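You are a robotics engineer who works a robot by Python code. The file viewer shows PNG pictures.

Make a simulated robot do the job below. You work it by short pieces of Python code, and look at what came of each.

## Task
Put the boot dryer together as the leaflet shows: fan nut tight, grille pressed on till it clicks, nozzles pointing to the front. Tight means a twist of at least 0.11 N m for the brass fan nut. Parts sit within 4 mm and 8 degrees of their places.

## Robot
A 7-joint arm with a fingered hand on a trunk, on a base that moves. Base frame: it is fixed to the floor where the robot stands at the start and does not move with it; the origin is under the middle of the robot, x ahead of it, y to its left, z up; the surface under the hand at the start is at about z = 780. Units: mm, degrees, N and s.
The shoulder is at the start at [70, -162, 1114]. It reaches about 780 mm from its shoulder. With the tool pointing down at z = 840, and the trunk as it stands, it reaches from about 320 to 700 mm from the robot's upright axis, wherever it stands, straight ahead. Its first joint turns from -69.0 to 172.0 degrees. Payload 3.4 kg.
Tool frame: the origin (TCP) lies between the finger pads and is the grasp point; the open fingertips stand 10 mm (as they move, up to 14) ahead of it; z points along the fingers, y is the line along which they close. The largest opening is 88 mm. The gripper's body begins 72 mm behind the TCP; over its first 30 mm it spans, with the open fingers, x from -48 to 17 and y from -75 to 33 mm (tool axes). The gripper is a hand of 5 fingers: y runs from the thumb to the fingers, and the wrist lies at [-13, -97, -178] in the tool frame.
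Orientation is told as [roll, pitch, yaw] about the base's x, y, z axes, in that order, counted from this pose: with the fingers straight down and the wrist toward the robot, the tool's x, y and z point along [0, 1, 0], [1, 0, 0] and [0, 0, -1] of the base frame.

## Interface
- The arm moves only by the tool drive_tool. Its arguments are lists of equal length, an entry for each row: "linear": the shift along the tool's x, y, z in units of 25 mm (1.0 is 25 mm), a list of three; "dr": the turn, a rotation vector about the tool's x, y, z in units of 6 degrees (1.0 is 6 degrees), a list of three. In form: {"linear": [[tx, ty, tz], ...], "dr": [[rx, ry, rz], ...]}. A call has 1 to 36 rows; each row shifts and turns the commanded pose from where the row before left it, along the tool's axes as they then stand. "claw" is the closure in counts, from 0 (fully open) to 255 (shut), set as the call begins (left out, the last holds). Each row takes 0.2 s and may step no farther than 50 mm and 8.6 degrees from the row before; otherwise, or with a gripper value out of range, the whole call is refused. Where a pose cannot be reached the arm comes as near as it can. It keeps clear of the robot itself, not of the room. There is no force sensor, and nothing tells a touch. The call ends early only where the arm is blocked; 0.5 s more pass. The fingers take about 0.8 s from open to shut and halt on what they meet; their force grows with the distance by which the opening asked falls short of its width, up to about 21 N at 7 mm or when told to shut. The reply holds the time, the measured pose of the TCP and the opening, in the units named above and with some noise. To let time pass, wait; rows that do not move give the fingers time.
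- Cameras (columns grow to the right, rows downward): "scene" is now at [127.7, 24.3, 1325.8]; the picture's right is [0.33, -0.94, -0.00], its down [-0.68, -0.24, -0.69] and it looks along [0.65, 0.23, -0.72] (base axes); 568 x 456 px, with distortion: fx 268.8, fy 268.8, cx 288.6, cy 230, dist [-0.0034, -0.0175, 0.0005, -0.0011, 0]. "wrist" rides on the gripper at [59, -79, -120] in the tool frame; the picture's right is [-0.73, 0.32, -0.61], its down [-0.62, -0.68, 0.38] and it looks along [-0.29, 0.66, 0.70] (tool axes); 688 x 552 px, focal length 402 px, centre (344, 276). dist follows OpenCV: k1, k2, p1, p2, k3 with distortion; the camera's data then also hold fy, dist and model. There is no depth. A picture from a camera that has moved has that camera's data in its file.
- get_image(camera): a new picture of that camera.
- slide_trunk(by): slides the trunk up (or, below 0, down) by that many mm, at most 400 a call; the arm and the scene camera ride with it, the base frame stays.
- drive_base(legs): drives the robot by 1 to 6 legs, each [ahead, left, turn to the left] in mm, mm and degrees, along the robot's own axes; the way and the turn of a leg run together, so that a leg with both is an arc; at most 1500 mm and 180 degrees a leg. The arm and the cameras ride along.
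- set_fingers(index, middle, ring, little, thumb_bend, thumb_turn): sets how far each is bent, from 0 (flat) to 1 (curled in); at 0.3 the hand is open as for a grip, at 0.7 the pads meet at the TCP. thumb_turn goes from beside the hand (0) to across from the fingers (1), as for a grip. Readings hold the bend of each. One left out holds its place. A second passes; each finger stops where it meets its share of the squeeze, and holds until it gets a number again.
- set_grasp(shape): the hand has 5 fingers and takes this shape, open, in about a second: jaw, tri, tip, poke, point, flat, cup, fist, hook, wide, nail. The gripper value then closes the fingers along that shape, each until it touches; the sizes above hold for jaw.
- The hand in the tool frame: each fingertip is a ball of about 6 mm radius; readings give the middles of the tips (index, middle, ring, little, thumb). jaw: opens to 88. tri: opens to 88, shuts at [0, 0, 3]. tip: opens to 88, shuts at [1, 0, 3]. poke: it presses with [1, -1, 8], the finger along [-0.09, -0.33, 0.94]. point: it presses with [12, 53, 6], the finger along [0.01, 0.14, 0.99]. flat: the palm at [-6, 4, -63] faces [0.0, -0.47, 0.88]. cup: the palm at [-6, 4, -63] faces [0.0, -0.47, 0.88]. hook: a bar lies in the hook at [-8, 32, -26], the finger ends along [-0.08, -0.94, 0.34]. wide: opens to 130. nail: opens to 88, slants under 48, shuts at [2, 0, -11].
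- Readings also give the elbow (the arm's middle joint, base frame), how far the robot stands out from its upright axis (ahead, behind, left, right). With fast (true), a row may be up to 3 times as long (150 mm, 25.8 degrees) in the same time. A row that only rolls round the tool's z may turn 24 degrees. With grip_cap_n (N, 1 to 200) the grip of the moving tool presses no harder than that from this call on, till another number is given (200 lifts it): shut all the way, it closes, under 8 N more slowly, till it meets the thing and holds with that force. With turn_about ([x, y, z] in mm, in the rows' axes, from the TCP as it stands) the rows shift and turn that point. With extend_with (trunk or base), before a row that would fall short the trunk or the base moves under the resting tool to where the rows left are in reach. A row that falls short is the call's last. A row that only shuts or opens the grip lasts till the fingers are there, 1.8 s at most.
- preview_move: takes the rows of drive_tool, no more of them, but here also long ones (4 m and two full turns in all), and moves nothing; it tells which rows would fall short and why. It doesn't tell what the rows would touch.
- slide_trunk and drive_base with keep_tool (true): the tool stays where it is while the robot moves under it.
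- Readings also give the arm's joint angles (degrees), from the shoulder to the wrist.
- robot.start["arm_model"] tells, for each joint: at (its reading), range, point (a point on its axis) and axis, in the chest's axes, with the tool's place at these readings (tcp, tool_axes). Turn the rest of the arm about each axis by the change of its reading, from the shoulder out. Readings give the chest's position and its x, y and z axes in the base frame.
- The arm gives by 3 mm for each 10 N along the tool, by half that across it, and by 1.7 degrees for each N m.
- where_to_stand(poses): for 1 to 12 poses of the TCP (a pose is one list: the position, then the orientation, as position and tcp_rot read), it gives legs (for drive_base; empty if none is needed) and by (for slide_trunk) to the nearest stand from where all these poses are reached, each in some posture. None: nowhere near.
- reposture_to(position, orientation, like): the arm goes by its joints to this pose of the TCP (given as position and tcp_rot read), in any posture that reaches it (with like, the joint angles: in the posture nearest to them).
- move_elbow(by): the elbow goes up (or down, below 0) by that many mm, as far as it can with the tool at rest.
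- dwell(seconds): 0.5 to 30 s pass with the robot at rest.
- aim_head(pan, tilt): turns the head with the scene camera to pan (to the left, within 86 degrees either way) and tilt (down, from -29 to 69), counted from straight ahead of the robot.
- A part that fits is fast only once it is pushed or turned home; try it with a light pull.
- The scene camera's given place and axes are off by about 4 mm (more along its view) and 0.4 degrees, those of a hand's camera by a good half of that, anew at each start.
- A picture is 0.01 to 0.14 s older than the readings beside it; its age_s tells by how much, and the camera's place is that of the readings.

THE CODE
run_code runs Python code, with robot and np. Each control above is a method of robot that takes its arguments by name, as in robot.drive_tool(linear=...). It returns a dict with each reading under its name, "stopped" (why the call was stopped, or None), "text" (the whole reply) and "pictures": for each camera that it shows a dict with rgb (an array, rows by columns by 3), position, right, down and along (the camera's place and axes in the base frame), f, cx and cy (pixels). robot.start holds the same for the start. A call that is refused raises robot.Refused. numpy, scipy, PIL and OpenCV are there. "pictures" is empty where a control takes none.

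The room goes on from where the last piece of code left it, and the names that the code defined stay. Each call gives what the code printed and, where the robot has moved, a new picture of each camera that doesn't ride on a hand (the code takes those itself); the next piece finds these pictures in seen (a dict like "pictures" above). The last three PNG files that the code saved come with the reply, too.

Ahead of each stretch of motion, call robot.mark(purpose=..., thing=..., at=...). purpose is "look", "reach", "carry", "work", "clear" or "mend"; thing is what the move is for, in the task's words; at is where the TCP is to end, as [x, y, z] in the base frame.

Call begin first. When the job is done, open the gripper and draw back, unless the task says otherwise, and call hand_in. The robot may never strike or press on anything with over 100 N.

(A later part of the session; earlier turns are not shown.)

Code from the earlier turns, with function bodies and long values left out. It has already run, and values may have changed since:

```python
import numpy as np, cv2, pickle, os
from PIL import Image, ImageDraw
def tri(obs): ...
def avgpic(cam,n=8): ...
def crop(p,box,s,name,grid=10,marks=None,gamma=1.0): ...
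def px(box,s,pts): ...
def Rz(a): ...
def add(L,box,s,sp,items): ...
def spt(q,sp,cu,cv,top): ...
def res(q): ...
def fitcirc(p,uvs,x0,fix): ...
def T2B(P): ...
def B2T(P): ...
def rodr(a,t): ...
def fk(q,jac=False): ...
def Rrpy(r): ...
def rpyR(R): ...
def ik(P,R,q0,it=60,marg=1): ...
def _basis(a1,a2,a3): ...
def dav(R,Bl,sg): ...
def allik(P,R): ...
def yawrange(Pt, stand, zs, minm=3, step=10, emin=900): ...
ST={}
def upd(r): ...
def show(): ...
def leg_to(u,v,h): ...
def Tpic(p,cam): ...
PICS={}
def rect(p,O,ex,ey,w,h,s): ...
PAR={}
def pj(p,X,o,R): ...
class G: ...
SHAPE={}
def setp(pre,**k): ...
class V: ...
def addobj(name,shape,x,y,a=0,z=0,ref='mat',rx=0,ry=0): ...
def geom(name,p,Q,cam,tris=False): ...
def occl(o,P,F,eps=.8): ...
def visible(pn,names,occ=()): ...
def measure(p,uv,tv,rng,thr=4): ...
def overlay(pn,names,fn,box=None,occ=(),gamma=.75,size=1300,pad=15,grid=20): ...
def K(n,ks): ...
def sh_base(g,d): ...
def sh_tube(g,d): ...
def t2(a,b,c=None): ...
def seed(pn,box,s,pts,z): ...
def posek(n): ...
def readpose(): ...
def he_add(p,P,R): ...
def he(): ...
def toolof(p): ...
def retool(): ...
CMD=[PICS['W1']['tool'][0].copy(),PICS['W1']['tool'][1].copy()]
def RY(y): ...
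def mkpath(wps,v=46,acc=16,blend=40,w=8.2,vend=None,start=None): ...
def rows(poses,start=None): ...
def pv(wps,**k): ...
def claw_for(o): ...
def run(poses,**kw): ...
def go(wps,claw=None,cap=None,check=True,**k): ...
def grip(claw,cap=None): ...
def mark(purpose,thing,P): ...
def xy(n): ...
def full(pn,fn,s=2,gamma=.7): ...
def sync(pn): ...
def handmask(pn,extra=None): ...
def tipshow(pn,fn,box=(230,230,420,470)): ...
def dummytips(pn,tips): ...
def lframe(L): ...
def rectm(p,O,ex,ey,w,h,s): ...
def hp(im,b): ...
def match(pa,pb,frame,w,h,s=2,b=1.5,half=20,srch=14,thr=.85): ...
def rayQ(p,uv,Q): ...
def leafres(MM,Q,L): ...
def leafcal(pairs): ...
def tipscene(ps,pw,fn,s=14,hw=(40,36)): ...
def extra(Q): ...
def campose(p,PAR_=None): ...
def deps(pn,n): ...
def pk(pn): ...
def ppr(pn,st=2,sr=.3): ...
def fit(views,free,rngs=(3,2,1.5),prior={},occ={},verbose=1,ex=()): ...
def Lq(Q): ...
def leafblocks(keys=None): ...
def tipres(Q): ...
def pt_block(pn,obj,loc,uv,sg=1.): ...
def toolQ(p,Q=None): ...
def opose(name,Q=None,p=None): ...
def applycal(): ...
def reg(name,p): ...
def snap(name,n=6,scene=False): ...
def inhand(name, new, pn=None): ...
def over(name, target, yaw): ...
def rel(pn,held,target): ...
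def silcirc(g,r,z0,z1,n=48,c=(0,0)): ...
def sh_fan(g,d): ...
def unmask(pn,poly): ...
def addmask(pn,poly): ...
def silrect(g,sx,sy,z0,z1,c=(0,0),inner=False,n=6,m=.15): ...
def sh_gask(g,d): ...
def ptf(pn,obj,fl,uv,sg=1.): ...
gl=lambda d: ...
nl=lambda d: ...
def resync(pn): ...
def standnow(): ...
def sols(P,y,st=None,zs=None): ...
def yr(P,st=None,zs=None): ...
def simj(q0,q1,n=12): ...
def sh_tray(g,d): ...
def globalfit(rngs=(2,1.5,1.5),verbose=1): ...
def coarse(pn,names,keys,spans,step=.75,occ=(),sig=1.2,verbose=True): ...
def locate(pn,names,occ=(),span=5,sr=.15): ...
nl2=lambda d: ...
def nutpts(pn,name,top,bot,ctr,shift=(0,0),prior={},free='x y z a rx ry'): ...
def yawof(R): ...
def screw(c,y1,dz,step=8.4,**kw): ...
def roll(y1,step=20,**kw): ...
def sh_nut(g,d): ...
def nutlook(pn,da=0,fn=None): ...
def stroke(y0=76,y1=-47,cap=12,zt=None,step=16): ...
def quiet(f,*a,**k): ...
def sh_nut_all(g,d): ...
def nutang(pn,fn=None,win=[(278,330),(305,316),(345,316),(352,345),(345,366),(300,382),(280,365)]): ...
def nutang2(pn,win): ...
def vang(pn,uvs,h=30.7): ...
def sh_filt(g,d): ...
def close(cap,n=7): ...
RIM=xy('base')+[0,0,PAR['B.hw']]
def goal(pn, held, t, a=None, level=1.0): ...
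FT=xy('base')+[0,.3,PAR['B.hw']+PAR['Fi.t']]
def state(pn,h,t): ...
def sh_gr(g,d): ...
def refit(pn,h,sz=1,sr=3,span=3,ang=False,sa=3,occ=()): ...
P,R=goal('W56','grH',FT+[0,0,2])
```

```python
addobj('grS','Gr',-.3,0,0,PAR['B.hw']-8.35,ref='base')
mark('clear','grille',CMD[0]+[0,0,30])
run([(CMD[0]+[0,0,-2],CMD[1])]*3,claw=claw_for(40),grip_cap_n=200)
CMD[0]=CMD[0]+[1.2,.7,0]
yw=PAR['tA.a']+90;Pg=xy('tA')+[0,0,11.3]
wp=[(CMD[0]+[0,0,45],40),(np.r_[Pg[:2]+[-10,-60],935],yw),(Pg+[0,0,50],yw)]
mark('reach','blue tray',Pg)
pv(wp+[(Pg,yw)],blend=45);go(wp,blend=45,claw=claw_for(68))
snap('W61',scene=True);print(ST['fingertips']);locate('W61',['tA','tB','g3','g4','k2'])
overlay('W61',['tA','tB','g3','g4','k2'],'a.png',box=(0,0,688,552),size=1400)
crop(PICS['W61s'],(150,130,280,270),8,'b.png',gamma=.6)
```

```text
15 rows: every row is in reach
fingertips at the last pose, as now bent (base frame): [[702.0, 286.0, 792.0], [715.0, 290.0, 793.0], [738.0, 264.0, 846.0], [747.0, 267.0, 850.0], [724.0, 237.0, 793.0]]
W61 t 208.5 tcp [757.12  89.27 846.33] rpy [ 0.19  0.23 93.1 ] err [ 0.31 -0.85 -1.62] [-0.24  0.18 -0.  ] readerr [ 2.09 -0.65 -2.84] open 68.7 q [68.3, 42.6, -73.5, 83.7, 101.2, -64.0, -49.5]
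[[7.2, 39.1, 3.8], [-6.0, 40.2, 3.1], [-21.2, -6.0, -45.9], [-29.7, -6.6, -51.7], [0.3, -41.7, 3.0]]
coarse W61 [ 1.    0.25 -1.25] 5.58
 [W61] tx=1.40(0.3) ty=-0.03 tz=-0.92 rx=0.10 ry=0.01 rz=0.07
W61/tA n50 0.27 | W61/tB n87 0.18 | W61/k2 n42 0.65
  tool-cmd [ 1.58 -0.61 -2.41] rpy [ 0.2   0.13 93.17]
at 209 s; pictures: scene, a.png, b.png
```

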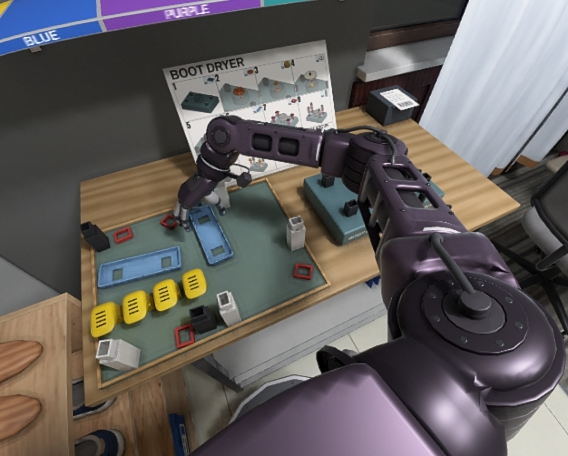

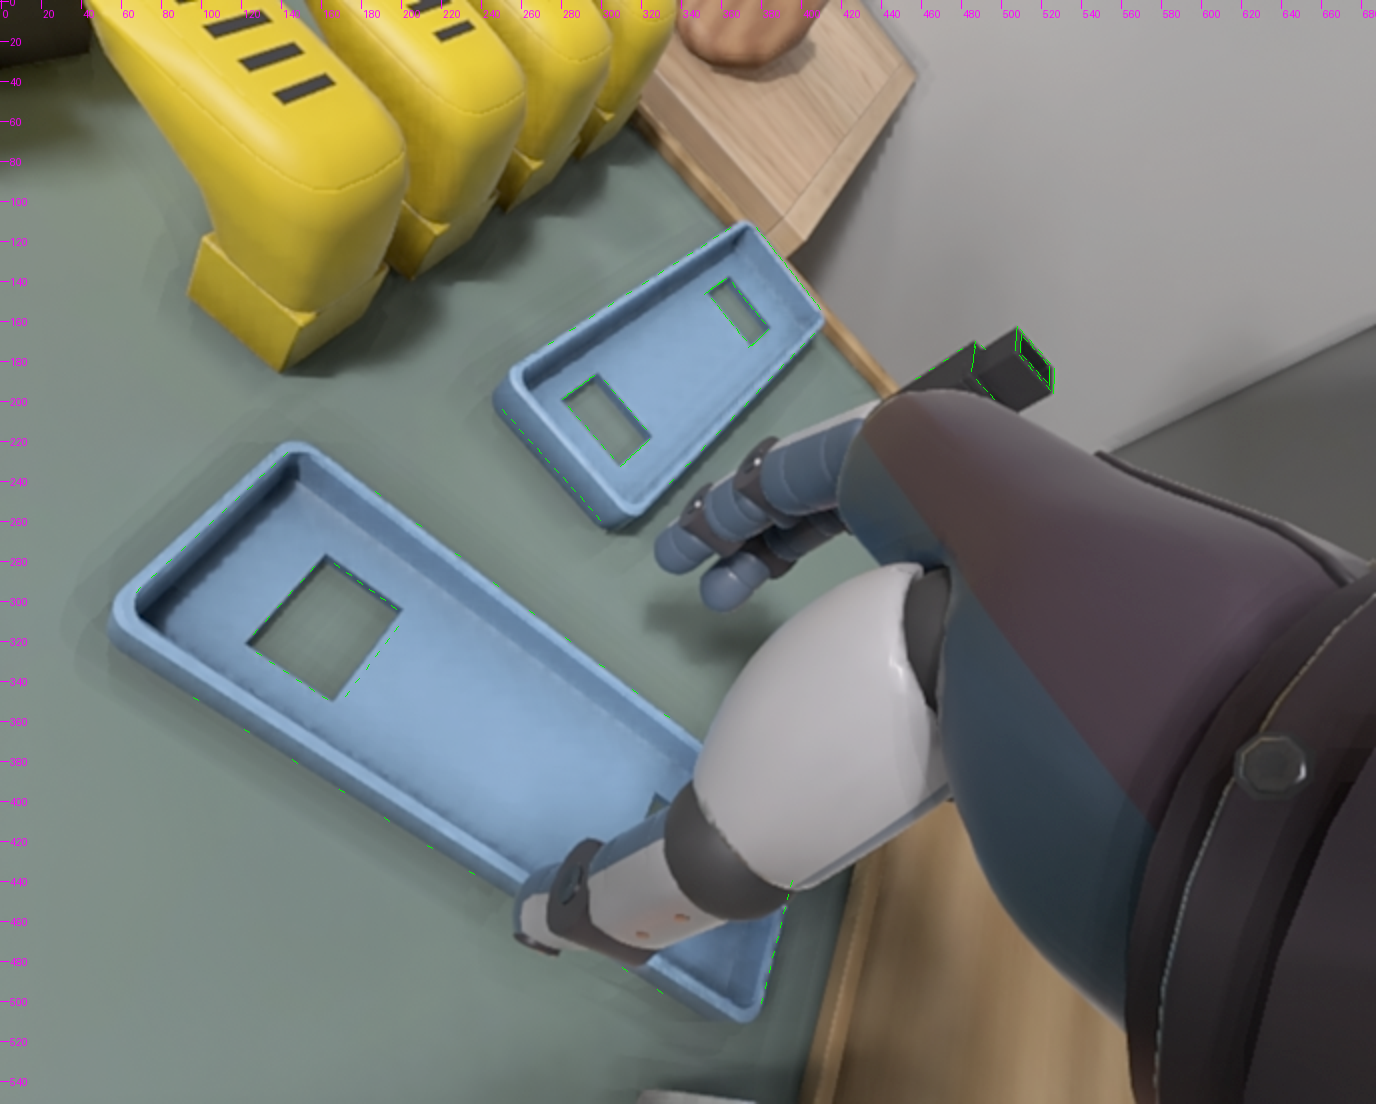

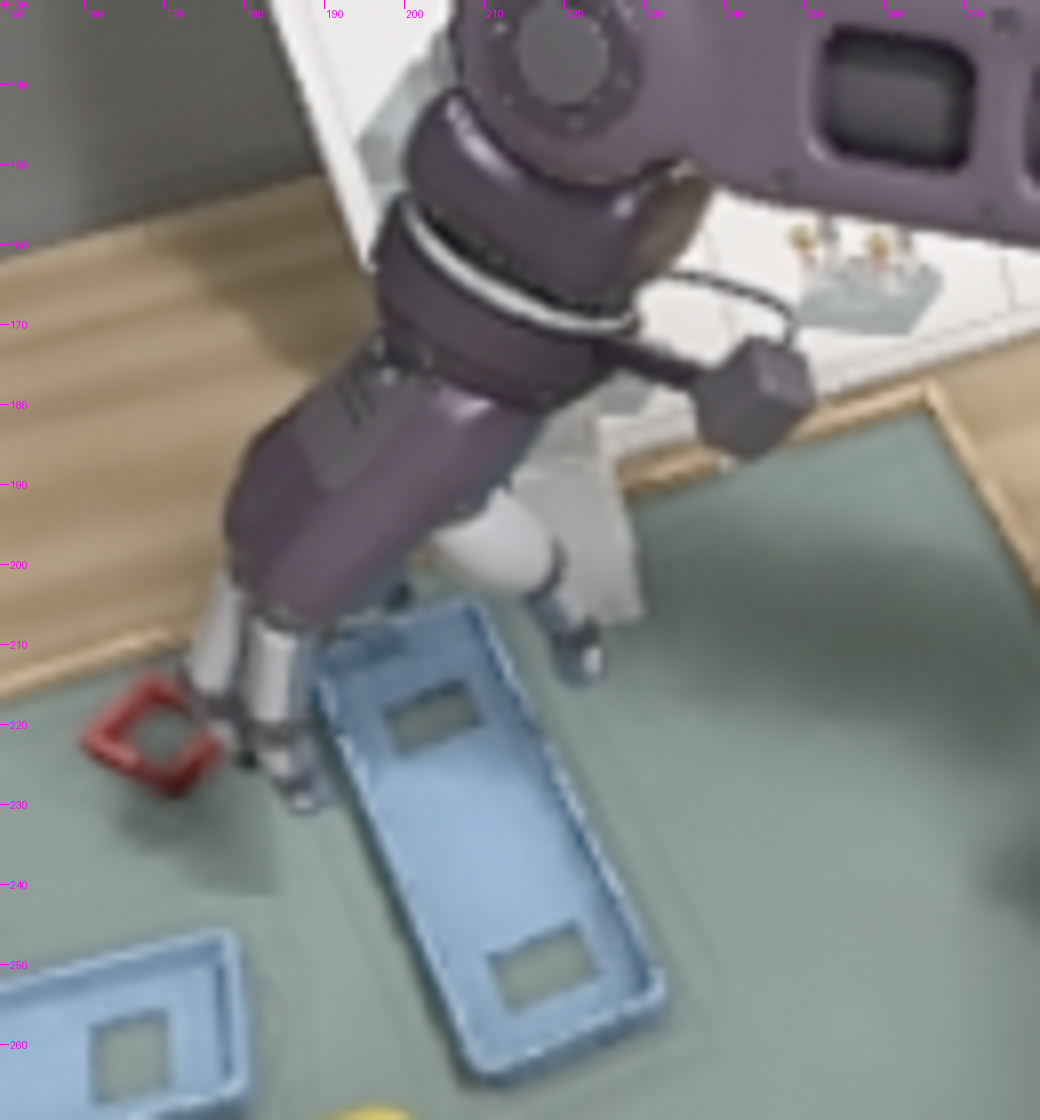

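```python
def sh_tray(g,d):
    g.box(d.su-2,d.sv-2,0,d.h,hole=(d.su-2*d.t,d.sv-2*d.t),bot=False,top=False,vert=False,inner=False)
    C=g.rc(d.su,d.sv,d.h,(0,0));Cb=g.rc(d.bu,d.bv,0,(0,0));Ci=g.rc(d.su-2*d.t,d.sv-2*d.t,d.h,(0,0))
    for i in range(4):
        j=(i+1)%4;n,m=(16,.08) if i%2==0 else (8,.2)
        g.line(C[i],C[j],n,m);g.line(Cb[i],Cb[j],n,m)
    for i in(1,-1): g.silrect(d.iu,d.iv,0,d.f,c=(i*d.du+d.off,0),inner=True,n=8)
    g.quad(*g.rc(d.bu-1,d.bv-1,-.01,(0,0)))
SHAPE['Tr']=sh_tray;setp('Tr',bu=165,bv=52,su=169,sv=56,iu=22,iv=28,f=2.5,t=3)
TV={'W61':['tA','tB'],'W52':['tA','tB'],'W53':['tA'],'W11':['tB'],'W45':['tB'],'W1':['tA'],'W12':['tB']}
pr={};ks=[]
for pn in TV:pr.update({k:(PAR[k],.5 if k[-2]=='t' else .08) for k in pk(pn)});ks+=pk(pn)
fit(TV,ks+posek('tA')+posek('tB')+K('Tr','su sv bu bv h iu iv du f'),rngs=(3,2,1.5,1.5),prior={**pr,'Tr.du':(52,.05)})
overlay('W61',['tA','tB'],'a.png',size=1300)
overlay('W52',['tA','tB'],'b.png',size=1300)
```

```text
[W61] tx=1.39(0.3) ty=-0.04(0.3) tz=-1.21(0.3) rx=-0.05 ry=0.08 rz=0.03 [W52] tx=-0.28(0.3) ty=-1.60(0.3) tz=-0.40(0.3) rx=-0.16 ry=0.23 rz=0.02 [W53] tx=-3.26(0.3) ty=-2.55(0.3) tz=-1.14(0.3) rx=-0.05 ry=-0.03 rz=-0.03 [W11] tx=0.76(0.3) ty=-0.68(0.3) tz=-1.01(0.3) rx=-0.12 ry=-0.03 rz=0.01 [W45] tx=0.30(0.4) ty=0.65(0.4) tz=-0.13(0.4) rx=-0.18 ry=0.13 rz=-0.05 [W1] tx=-0.32(0.4) ty=-0.33(0.4) tz=0.76(0.5) rx=-0.01 ry=0.08 rz=0.02 [W12] tx=0.67(0.3) ty=-0.09(0.3) tz=-1.16(0.3) rx=-0.02 ry=-0.21 rz=0.10 [tA] x=756.14 y=90.25 a=3.16 [tB] x=731.37 y=252.65(0.3) a=81.95 [Tr] su=170.89 sv=56.49 bu=164.93(0.3) bv=52.00(15.8) h=11.38 iu=21.94 iv=28.00 du=52.08 f=0.12
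W61/tA n70 0.09 | W61/tB n113 0.13 | W52/tA n120 0.15 | W52/tB n49 0.08 | W53/tA n104 0.36 | W11/tB n63 0.07 | W45/tB n81 0.17 | W1/tA n47 0.16 | W12/tB n52 0.11
at 209 s; pictures: a.png, b.png
```

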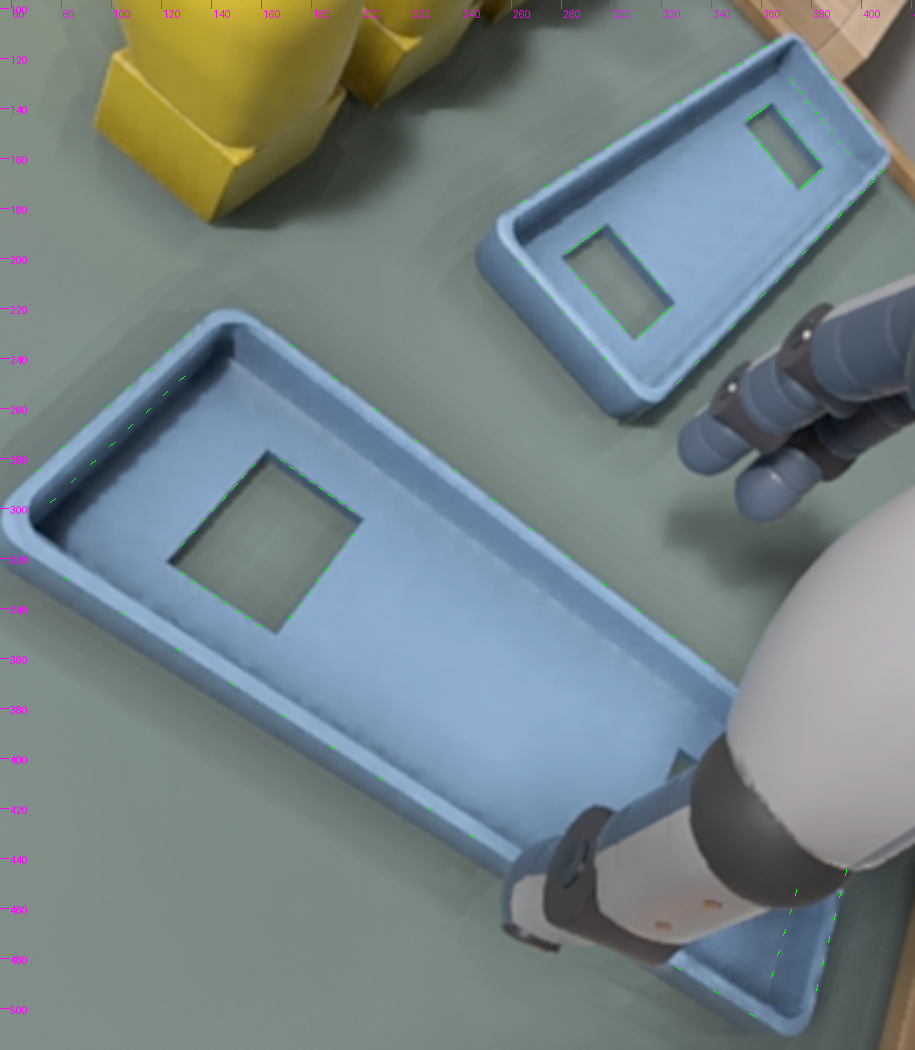

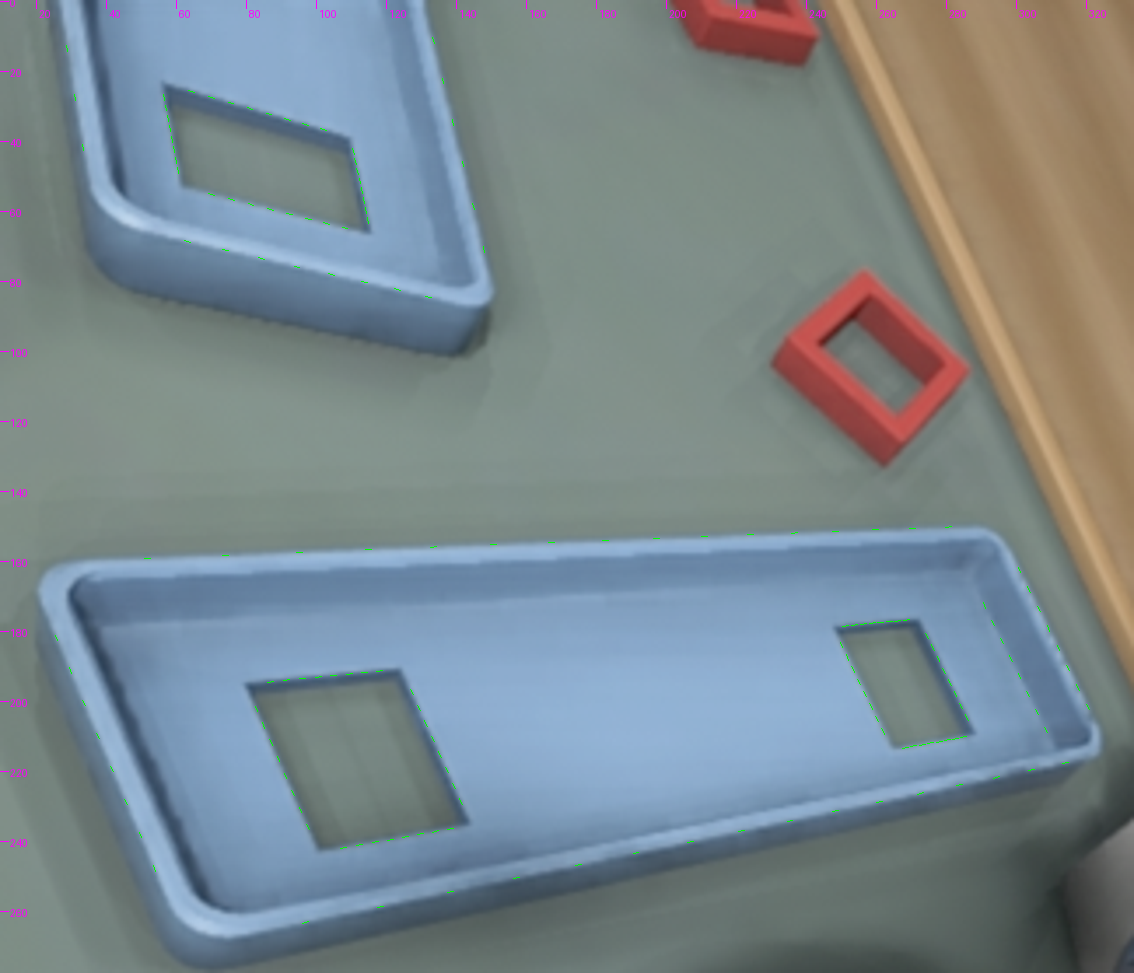

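```python
def sh_tray(g,d):
    g.box(d.su-1,d.sv-1,0,d.h,hole=(d.su-2*d.t,d.sv-2*d.t),bot=False,top=False,vert=False,inner=False)
    C=g.rc(d.su,d.sv,d.h,(0,0))
    for i in range(4):
        j=(i+1)%4;n,m=(16,.08) if i%2==0 else (8,.2);g.line(C[i],C[j],n,m)
    for i in(1,-1): g.rect(d.iu,d.iv,d.f,c=(i*d.du+d.off,0),n=8)
SHAPE['Tr']=sh_tray;setp('Tr',f=2.5,h=13.9,du=52.03)
pr={};ks=[]
for pn,nm in{'W52':['gr','w4','g3'],'W53':['w4','g3'],'W11':['k2','g3','g4'],'W45':['w2','k1','gr','filt','k2'],'W1':['w4','fan','gr'],'W12':['k2','g4'],'W61':['k2']}.items():
    TV[pn]=TV[pn]+nm;pr.update(ppr(pn,1.2,.12));ks+=pk(pn)
fit(TV,ks+posek('tA')+posek('tB')+K('Tr','su sv h iu iv'),rngs=(3,2,1.5,1.5),prior=pr,occ={'W45':['w3']})
fit({'W61':['tA']},posek('tA'),rngs=(2,1.5))
resync('W61');yw=PAR['tA.a']+90
Pg=xy('tA')+[0,0,12.3]
go([(Pg+[0,0,22],yw),(Pg,yw)],acc=10,vend=5,blend=10)
snap('W62');locate('W62',['tA','tB','k2'],span=3)
```

```text
[W52] tx=-1.42 ty=-2.34 tz=0.03 rx=0.05 ry=-0.09 rz=0.05 [W53] tx=-0.18 ty=-2.23 tz=-0.94 rx=0.13 ry=0.04 rz=0.12 [W11] tx=0.81 ty=-0.65(0.3) tz=-0.50 rx=-0.04 ry=0.12 rz=-0.00 [W45] tx=0.52 ty=0.35 tz=0.43 rx=-0.05 ry=0.01 rz=-0.07 [W1] tx=-1.01(0.4) ty=-0.88(0.3) tz=1.33 rx=0.07 ry=0.05 rz=0.01 [W12] tx=0.55 ty=0.11 tz=0.05 rx=-0.01 ry=-0.03 rz=0.06 [W61] tx=0.46(0.3) ty=-0.13 tz=0.58 rx=-0.05 ry=-0.02 rz=-0.06 [tA] x=755.60 y=89.93 a=3.25 [tB] x=731.15 y=251.84 a=81.81 [Tr] su=170.56 sv=56.28 h=13.69 iu=21.78 iv=27.80
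W61/tA n69 0.12 | W61/tB n110 0.12 | W61/k2 n36 0.36 | W52/tA n112 0.16 | W52/tB n49 0.14 | W52/gr n172 0.19 | W52/w4 n15 0.37 | W52/g3 n69 0.18 | W53/tA n112 0.18 | W53/w4 n42 0.27 | W53/g3 n68 0.35 | W11/tB n54 0.06 | W11/k2 n70 0.19 | W11/g3 n59 0.19 | W11/g4 n72 0.10 | W45/tB n77 0.23 | W45/w2 n76 0.25 | W45/k1 n30 0.13 | W45/gr n134 0.18 | W45/filt n101 0.11 | W45/k2 n67 0.38 | W1/tA n39 0.14 | W1/w4 n61 0.27 | W1/fan n117 0.17 | W1/gr n46 0.24 | W12/tB n49 0.05 | W12/k2 n67 0.26 | W12/g4 n60 0.12
 [tA] x=755.62 y=89.84 a=3.11
W61/tA n69 0.07
W62 t 210.0 tcp [755.26  89.37 799.37] rpy [ 0.22  0.17 93.06] err [-0.36 -0.47  0.43] [-0.18  0.21 -0.04] readerr [ 0.11  0.58 -0.44] open 68.7 q [64.9, 41.5, -76.2, 80.6, 101.2, -59.2, -53.6]
coarse W62 [ 0.   -0.75 -0.75] 5.85
 [W62] tx=0.22 ty=-0.79 tz=-0.07 rx=-0.01 ry=0.05 rz=-0.09
W62/tA n74 0.09 | W62/tB n111 0.16 | W62/k2 n55 0.40
  tool-cmd [-0.13 -1.38  0.29] rpy [ 0.28  0.18 92.97]
at 210 s; pictures: scene
```

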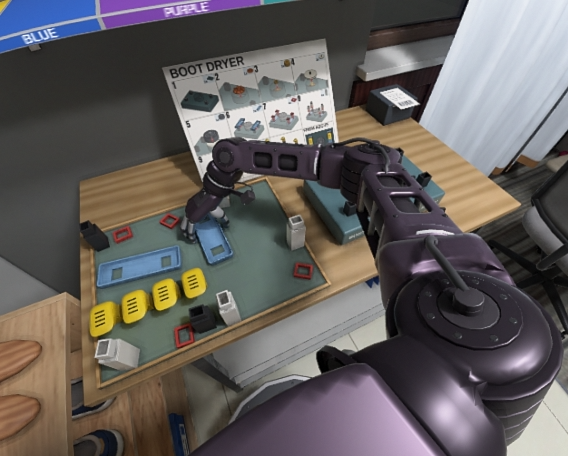

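```python
import inspect
show()
Image.fromarray(PICS['W62']['rgb']).resize((1032,828),Image.BICUBIC).save('a.png')
sc=robot.get_image(camera='scene')['pictures']['scene']
Image.fromarray(sc['rgb']).resize((1136,912),Image.BICUBIC).save('b.png')
```

```text
t 210.0 posT [755.73  90.42 798.5 ] rpyT [ 0.1  0.4 93.1] open 68.7 
 q [64.9, 41.5, -76.2, 80.6, 101.2, -59.2, -53.6] elbT [ 581.4 -182.2 1015.5] chestT [ 224.03   97.64 1114.  ] hd 11.299999999999999
at 210 s; pictures: a.png, b.png
```

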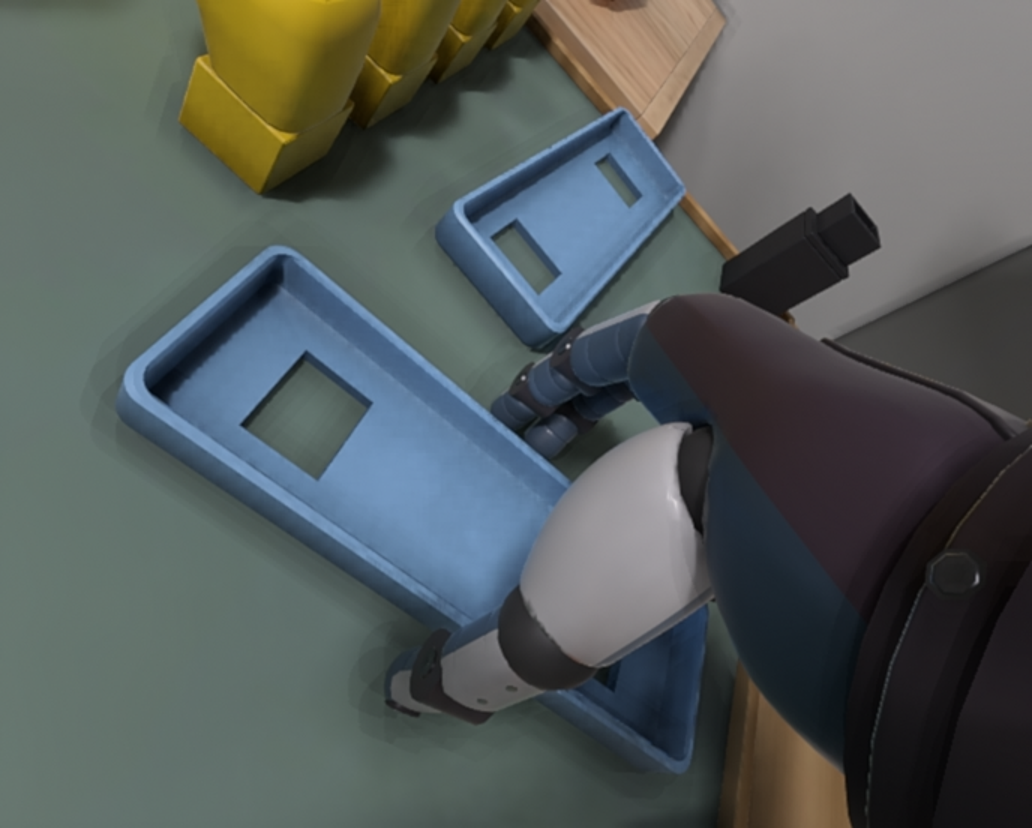

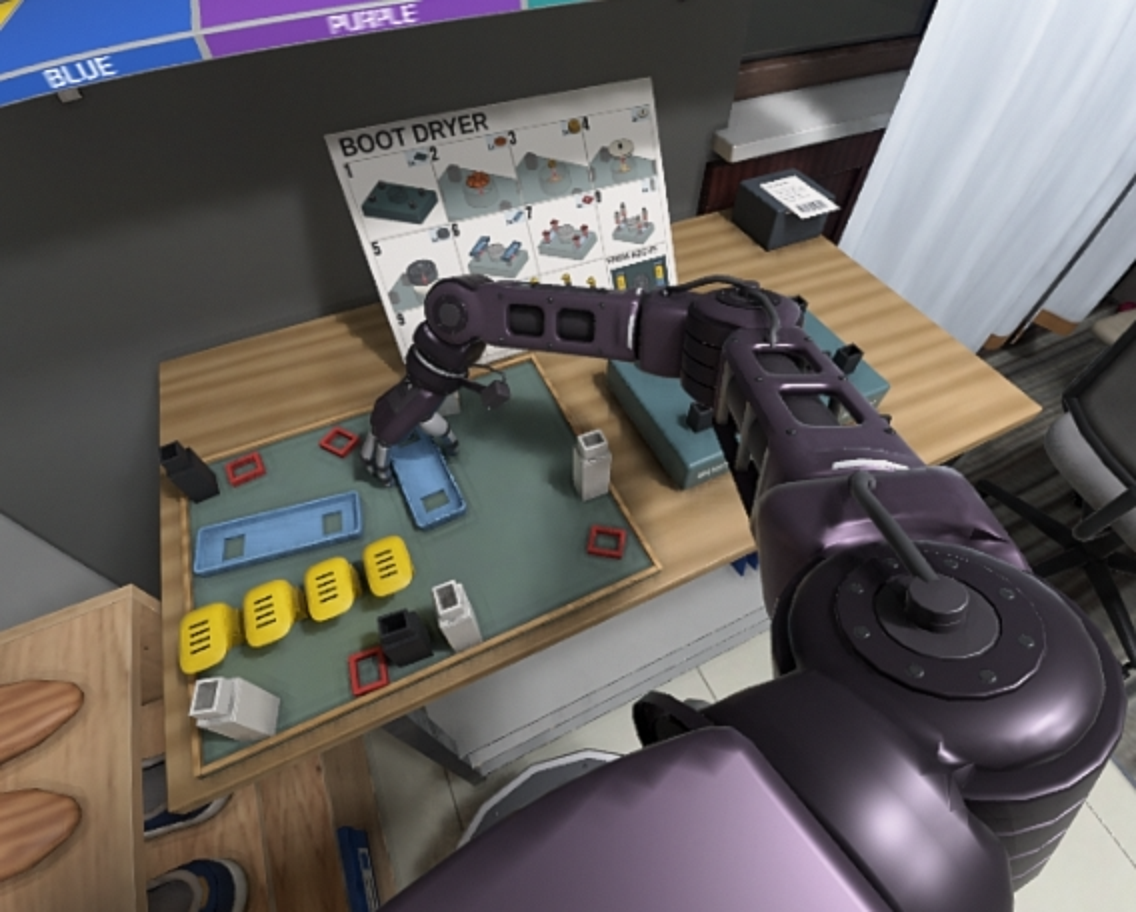

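```python
close(10)
snap('W63')
locate('W63',['tB','k2'],span=3)
inhand('tA','tAH','W63')
refit('W63','tAH',ang=True)
overlay('W63',['tAH','tB','k2'],'a.png')
print(opose('tAH',None,PICS['W63']))
```

```text
closed t 212.2 50.4 [[7.3, 31.6, 2.2], [-7.1, 31.8, 2.4], [0.3, -33.2, 2.1]]
W63 t 212.2 tcp [755.24  89.36 799.25] rpy [ 0.23  0.18 93.07] err [-0.38 -0.48  0.31] [-0.19  0.22 -0.04] readerr [ 0.03  0.7  -0.54] open 50.4 q [64.9, 41.5, -76.2, 80.6, 101.1, -59.2, -53.6]
coarse W63 [ 0.75  0.75 -1.5 ] 5.91
 [W63] tx=-0.11(0.3) ty=-0.55 tz=0.21(0.4) rx=-0.08 ry=-0.01 rz=-0.12
W63/tB n112 0.11 | W63/k2 n56 0.42
  tool-cmd [-0.31 -1.32  0.4 ] rpy [ 0.22  0.27 92.95]
tAH [  1.36  -0.43 -12.69] -89.8464115050337
 [tAH] x=-0.03 y=-0.39 z=-12.18 rx=-0.23 ry=-0.51 a=-89.88
W63/tAH n74 0.06
(array([[ 1.  , -0.05,  0.  ],
       [ 0.05,  1.  , -0.  ],
       [ 0.  ,  0.  ,  1.  ]]), array([755.65,  88.45, 787.16]))
at 212 s; pictures: scene, a.png
```

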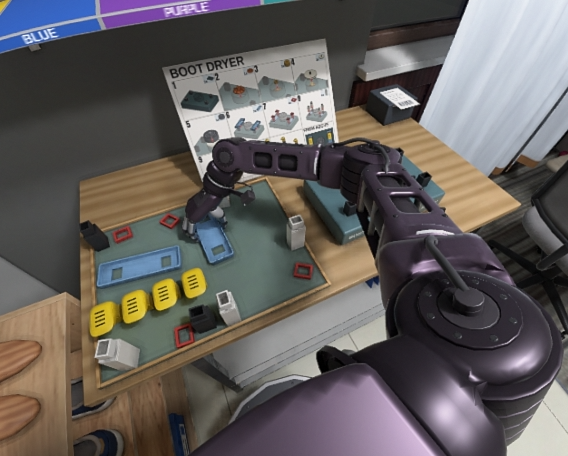

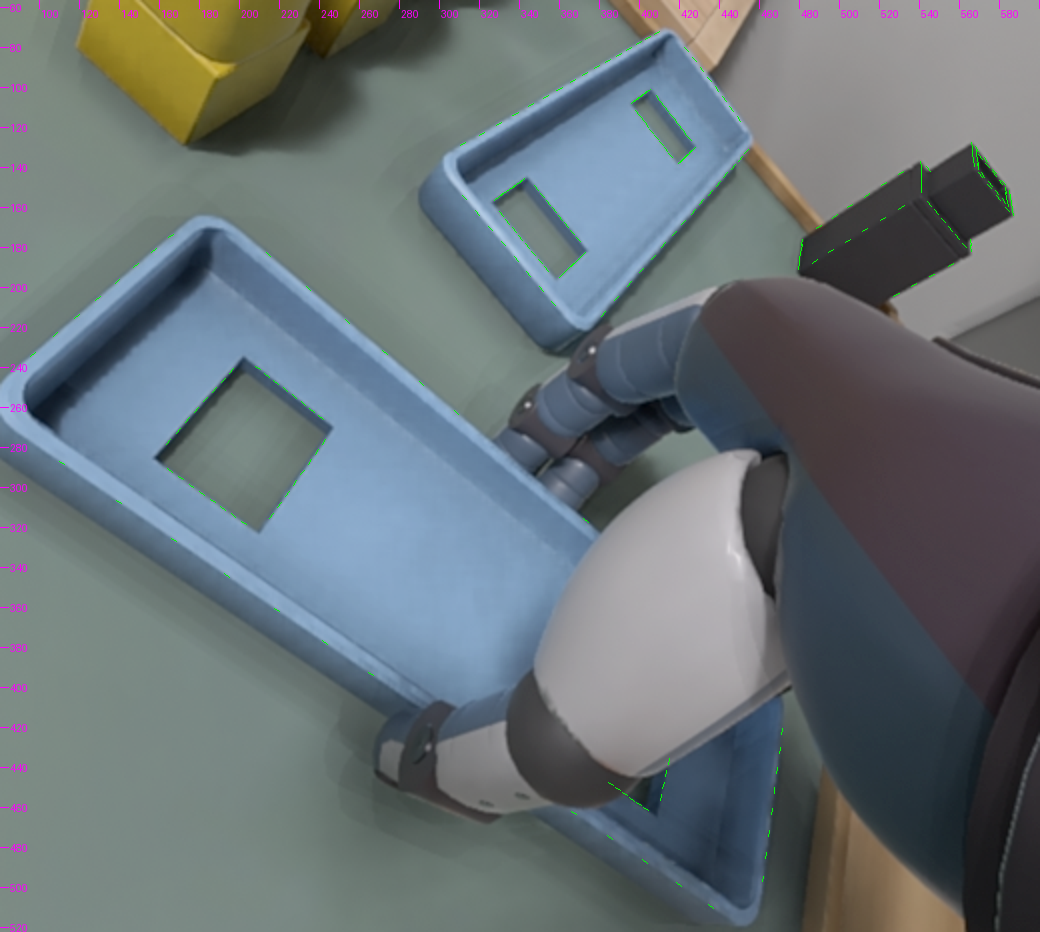

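```python
Rb,tb=opose('base');print(tb,PAR['base.a'])
trL=tb+Rb@[0,PAR['B.dv'],0];trR=tb+Rb@[0,-PAR['B.dv'],0]
resync('W63')
Pt=over('tAH',trL,90);print(Pt)
w=[(CMD[0]+[0,0,125],None),(np.r_[Pt[:2]+[0,40],922],90),(Pt+[0,0,48],90)]
pv(w)
mark('carry','blue tray',Pt)
go(w)
snap('W64')
locate('W64',['base','grS'],occ=['grS','tAH'])
refit('W64','tAH',ang=True)
state('W64','tAH',trL)
overlay('W64',['tAH','base','grS'],'a.png',box=(0,0,688,552))
```

```text
[ 694.58 -326.25  835.01] -0.0754626701238895
[ 694.33 -221.19  847.2 ]
13 rows: every row is in reach
fingertips at the last pose, as now bent (base frame): [[712.0, -23.0, 892.0], [726.0, -20.0, 892.0], [747.0, -54.0, 947.0], [757.0, -51.0, 952.0], [734.0, -84.0, 893.0]]
W64 t 215.5 tcp [ 694.23 -220.68  894.42] rpy [-0.1   0.16 90.14] err [-0.09  0.52 -0.78] [-0.16 -0.1   0.14] readerr [0.09 1.18 0.3 ] open 51.1 q [62.1, 82.4, -66.2, 81.8, 123.5, -80.7, -84.8]
coarse W64 [-1.25  0.25  0.25] 4.4
 [W64] tx=-1.07(0.4) ty=0.06 tz=0.73(0.3) rx=0.00 ry=-0.01 rz=0.01
W64/base n33 0.19 | W64/grS n23 0.27
  tool-cmd [-1.16  0.59 -0.04] rpy [-0.11  0.16 90.14]
 [tAH] x=0.32 y=-0.06 z=-12.86 rx=-0.23 ry=-0.82 a=-90.97
W64/tAH n72 0.13
  to target [  1.46  -0.9  -47.29] tilt/yaw [ 0.67 -0.33 -0.82] tips
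at 215 s; pictures: scene, a.png
```

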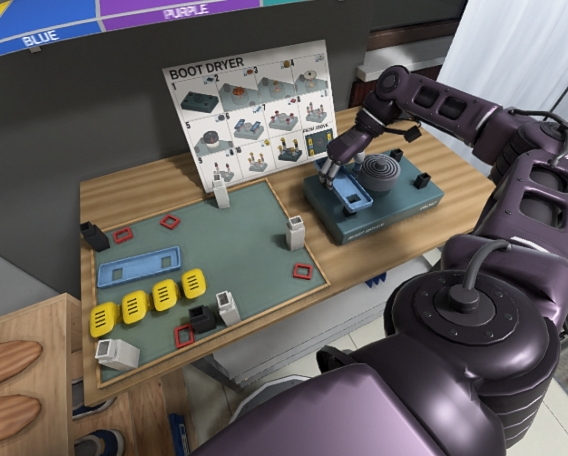

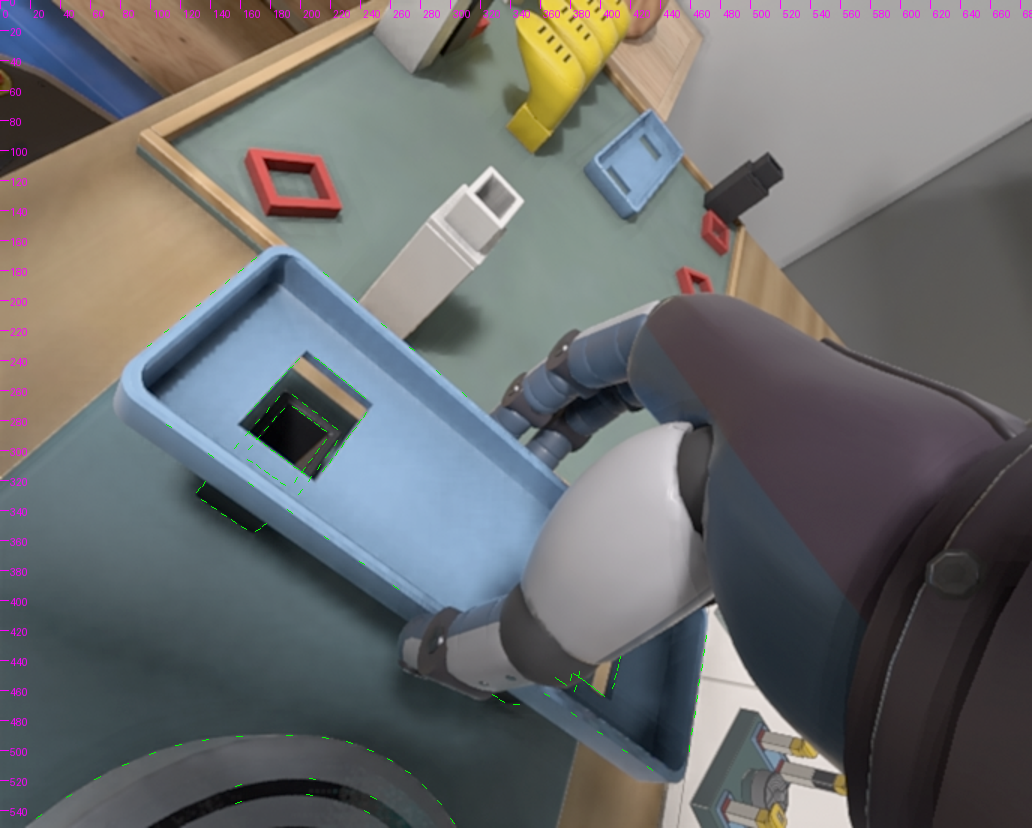

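```python
def sh_tray(g,d):
    g.box(d.su-1,d.sv-1,0,d.h,hole=(d.su-2*d.t,d.sv-2*d.t),bot=False,top=False,vert=False,inner=False)
    C=g.rc(d.su,d.sv,d.h,(0,0))
    for i in range(4):
        j=(i+1)%4;n,m=(16,.08) if i%2==0 else (8,.2);g.line(C[i],C[j],n,m)
    for i in(1,-1): g.rect(d.iu,d.iv,d.f,c=(i*d.du+d.off,0),n=8)
    if g.tris:
        z=d.f-.3;a=d.iu/2+.3;b=d.iv/2+.3;U=d.su/2-2;W=d.sv/2-2
        for (x0,x1,y0,y1) in[(-U,U,b,W),(-U,U,-W,-b),(-U,-d.du-a,-b,b),(-d.du+a,d.du-a,-b,b),(d.du+a,U,-b,b)]:
            g.quad(np.array([x0,y0,z]),np.array([x1,y0,z]),np.array([x1,y1,z]),np.array([x0,y1,z]))
SHAPE['Tr']=sh_tray
locate('W64',['base','grS','w1','g1','tB'],occ=['grS','tAH'])
refit('W64','tAH',ang=True)
state('W64','tAH',trL)
overlay('W64',['tAH','base','grS','w1','g1'],'a.png',box=(70,150,330,380))
overlay('W64',['tAH','base','grS','w1','g1'],'b.png',box=(260,380,490,540))
```

```text
coarse W64 [-0.5   0.25  0.25] 5.68
 [W64] tx=-1.02 ty=0.10 tz=0.94 rx=-0.03 ry=0.05 rz=-0.04
W64/base n34 0.17 | W64/grS n22 0.34 | W64/w1 n60 0.40 | W64/g1 n69 0.07 | W64/tB n102 0.19
  tool-cmd [-1.15  0.5   0.07] rpy [-0.05  0.19 90.09]
 [tAH] x=0.35 y=-0.05 z=-12.90 rx=-0.26 ry=-0.86 a=-90.98
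W64/tAH n72 0.15
  to target [  1.47  -0.84 -47.36] tilt/yaw [ 0.67 -0.3  -0.89] tips
at 215 s; pictures: a.png, b.png
```

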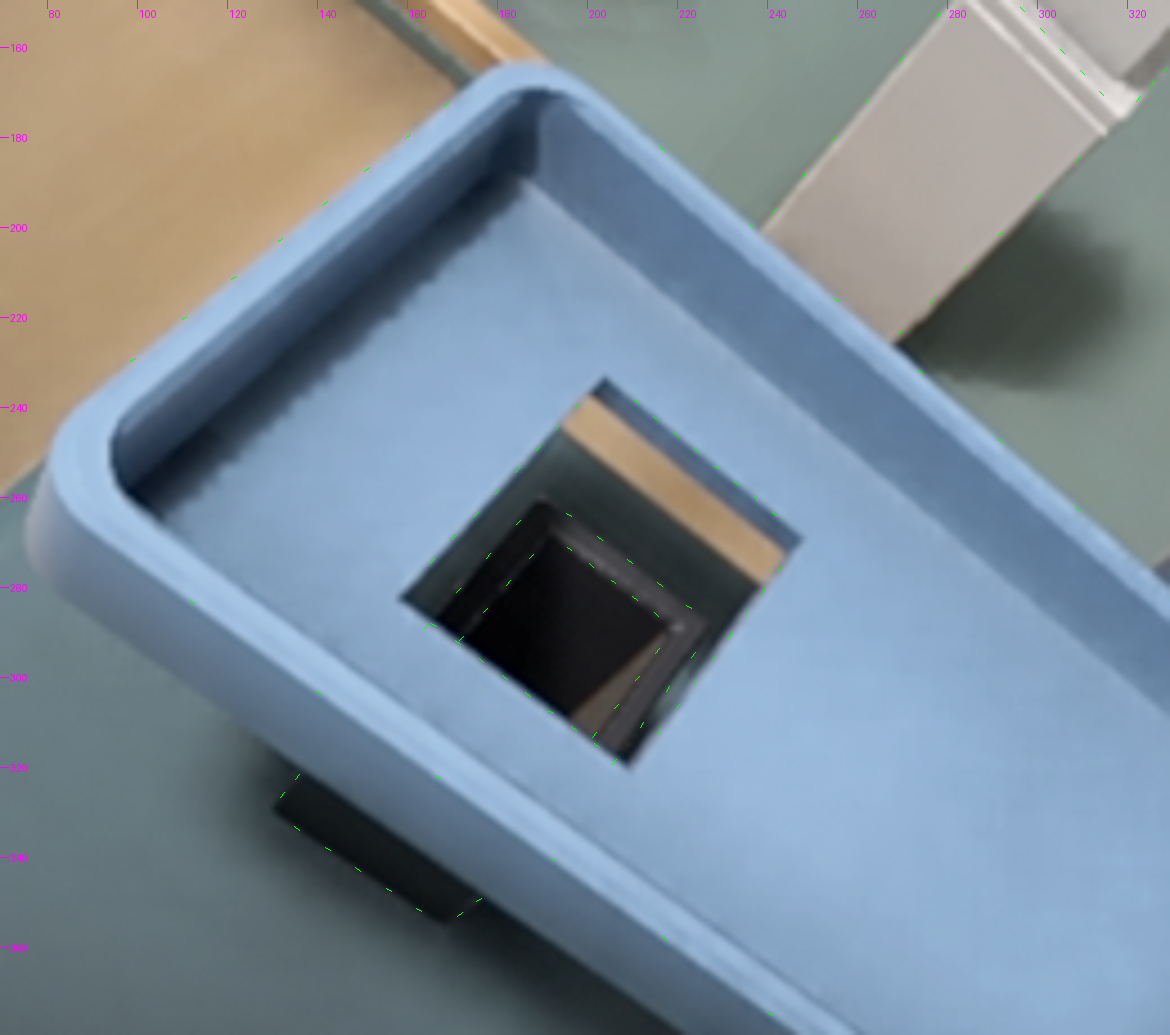

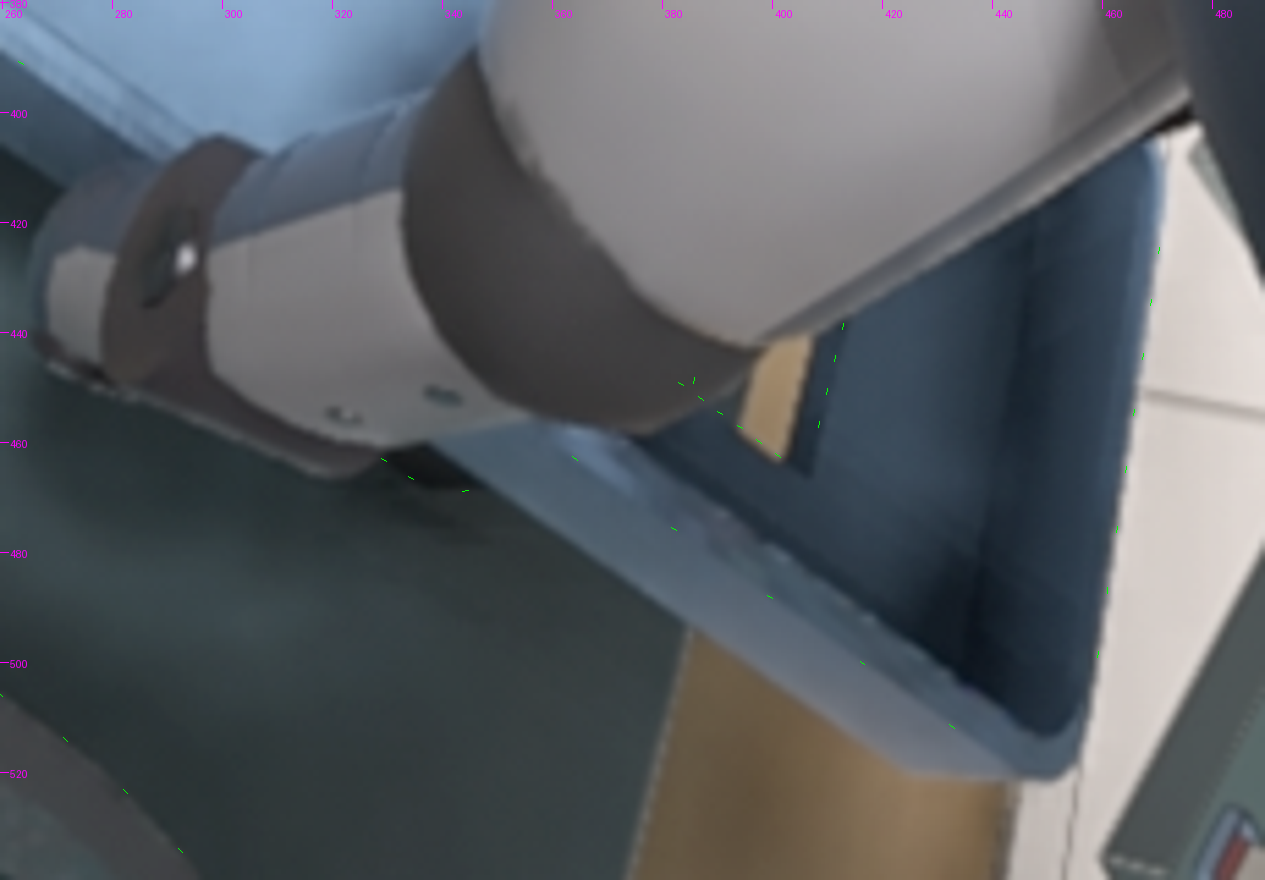

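```python
P,R=goal('W64','tAH',trL,a=PAR['base.a']);print(P,rpyR(R))
go([(P+[0,0,38],R),(P+[0,0,26],R)],v=8,acc=5,blend=3)
snap('W65')
locate('W65',['base','grS','w1','g1','tB'],occ=['grS','tAH'],span=3)
refit('W65','tAH',ang=True)
state('W65','tAH',trL)
overlay('W65',['tAH','base','grS','w1','g1'],'a.png',box=(60,140,500,540))
```

```text
[ 695.87 -221.89  847.84] [ 0.31  0.67 90.81]
W65 t 216.7 tcp [ 694.75 -220.45  872.45] rpy [ 0.3   0.64 90.64] err [-1.12  1.44 -1.39] [ 0.03 -0.01 -0.17] readerr [-0.28  0.76 -2.04] open 51.7 q [59.8, 81.1, -67.1, 80.1, 123.3, -78.7, -87.2]
coarse W65 [ 0.   -0.75  0.75] 5.64
 [W65] tx=-0.02 ty=-0.78 tz=0.24 rx=0.04 ry=-0.06 rz=-0.13
W65/base n50 0.39 | W65/grS n22 0.21 | W65/w1 n66 0.49 | W65/g1 n69 0.14 | W65/tB n98 0.18
  tool-cmd [-0.84  0.62 -1.03] rpy [ 0.24  0.6  90.51]
 [tAH] x=0.41 y=-0.33 z=-13.05 rx=0.91 ry=-0.98 a=-90.14
W65/tAH n69 0.10
  to target [ -0.59  -0.24 -24.75] tilt/yaw [0.38 1.15 0.37] tips
at 217 s; pictures: scene, a.png
```

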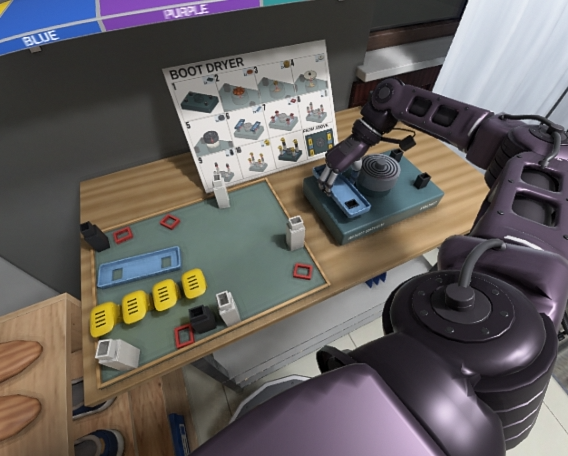

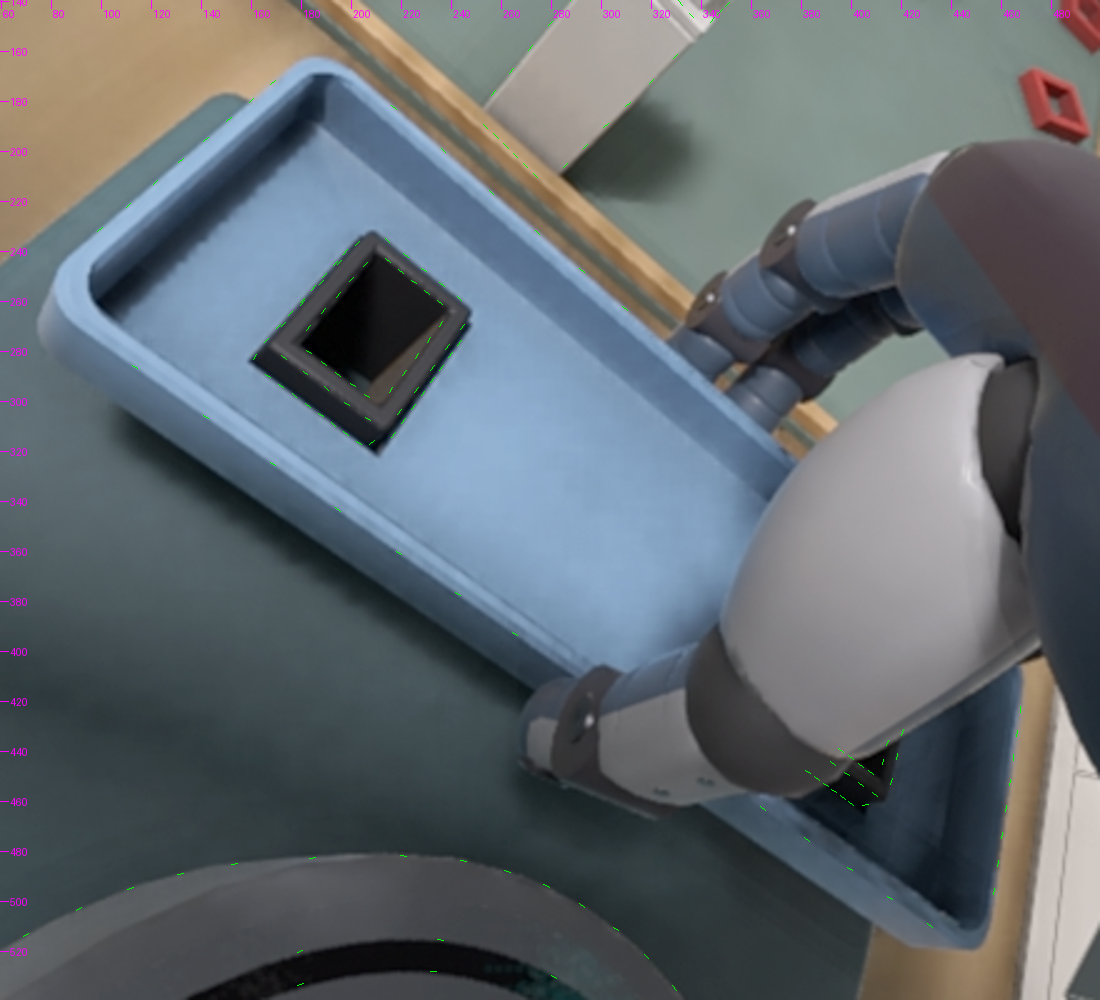

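```python
P,R=goal('W65','tAH',trL,a=PAR['base.a'],level=.5);print(P,rpyR(R))
go([(P+[0,0,-1.5],R)],v=9,acc=6,vend=3)
snap('W66')
locate('W66',['base','grS','w1','g1','tB'],occ=['grS','tAH'],span=3)
refit('W66','tAH',ang=True)
state('W66','tAH',trL)
overlay('W66',['tAH','base','grS','w1','g1'],'a.png',box=(60,140,500,540))
```

```text
[ 695.14 -222.07  849.08] [-0.26  0.86 90.36]
W66 t 218.0 tcp [ 694.16 -220.1   847.17] rpy [-0.19  0.85 90.61] err [-0.98  1.97 -0.42] [0.01 0.07 0.25] readerr [-0.    2.5  -2.08] open 52.5 q [56.7, 80.3, -68.0, 79.4, 123.6, -75.1, -89.9]
coarse W66 [0.75 0.   0.  ] 5.52
 [W66] tx=0.34 ty=-0.65 tz=0.78 rx=0.10 ry=0.00 rz=-0.09
W66/base n71 0.33 | W66/grS n17 0.39 | W66/w1 n63 0.50 | W66/g1 n68 0.11 | W66/tB n94 0.19
  tool-cmd [-0.52  1.45  0.5 ] rpy [-0.19  0.75 90.52]
 [tAH] x=1.99 y=-0.47 z=-12.62 rx=0.06 ry=-1.75(0.4) a=-88.63
W66/tAH n48 0.37
  to target [-0.4  -2.43 -0.43] tilt/yaw [ 1.   -0.16  1.9 ] tips
at 218 s; pictures: scene, a.png
```

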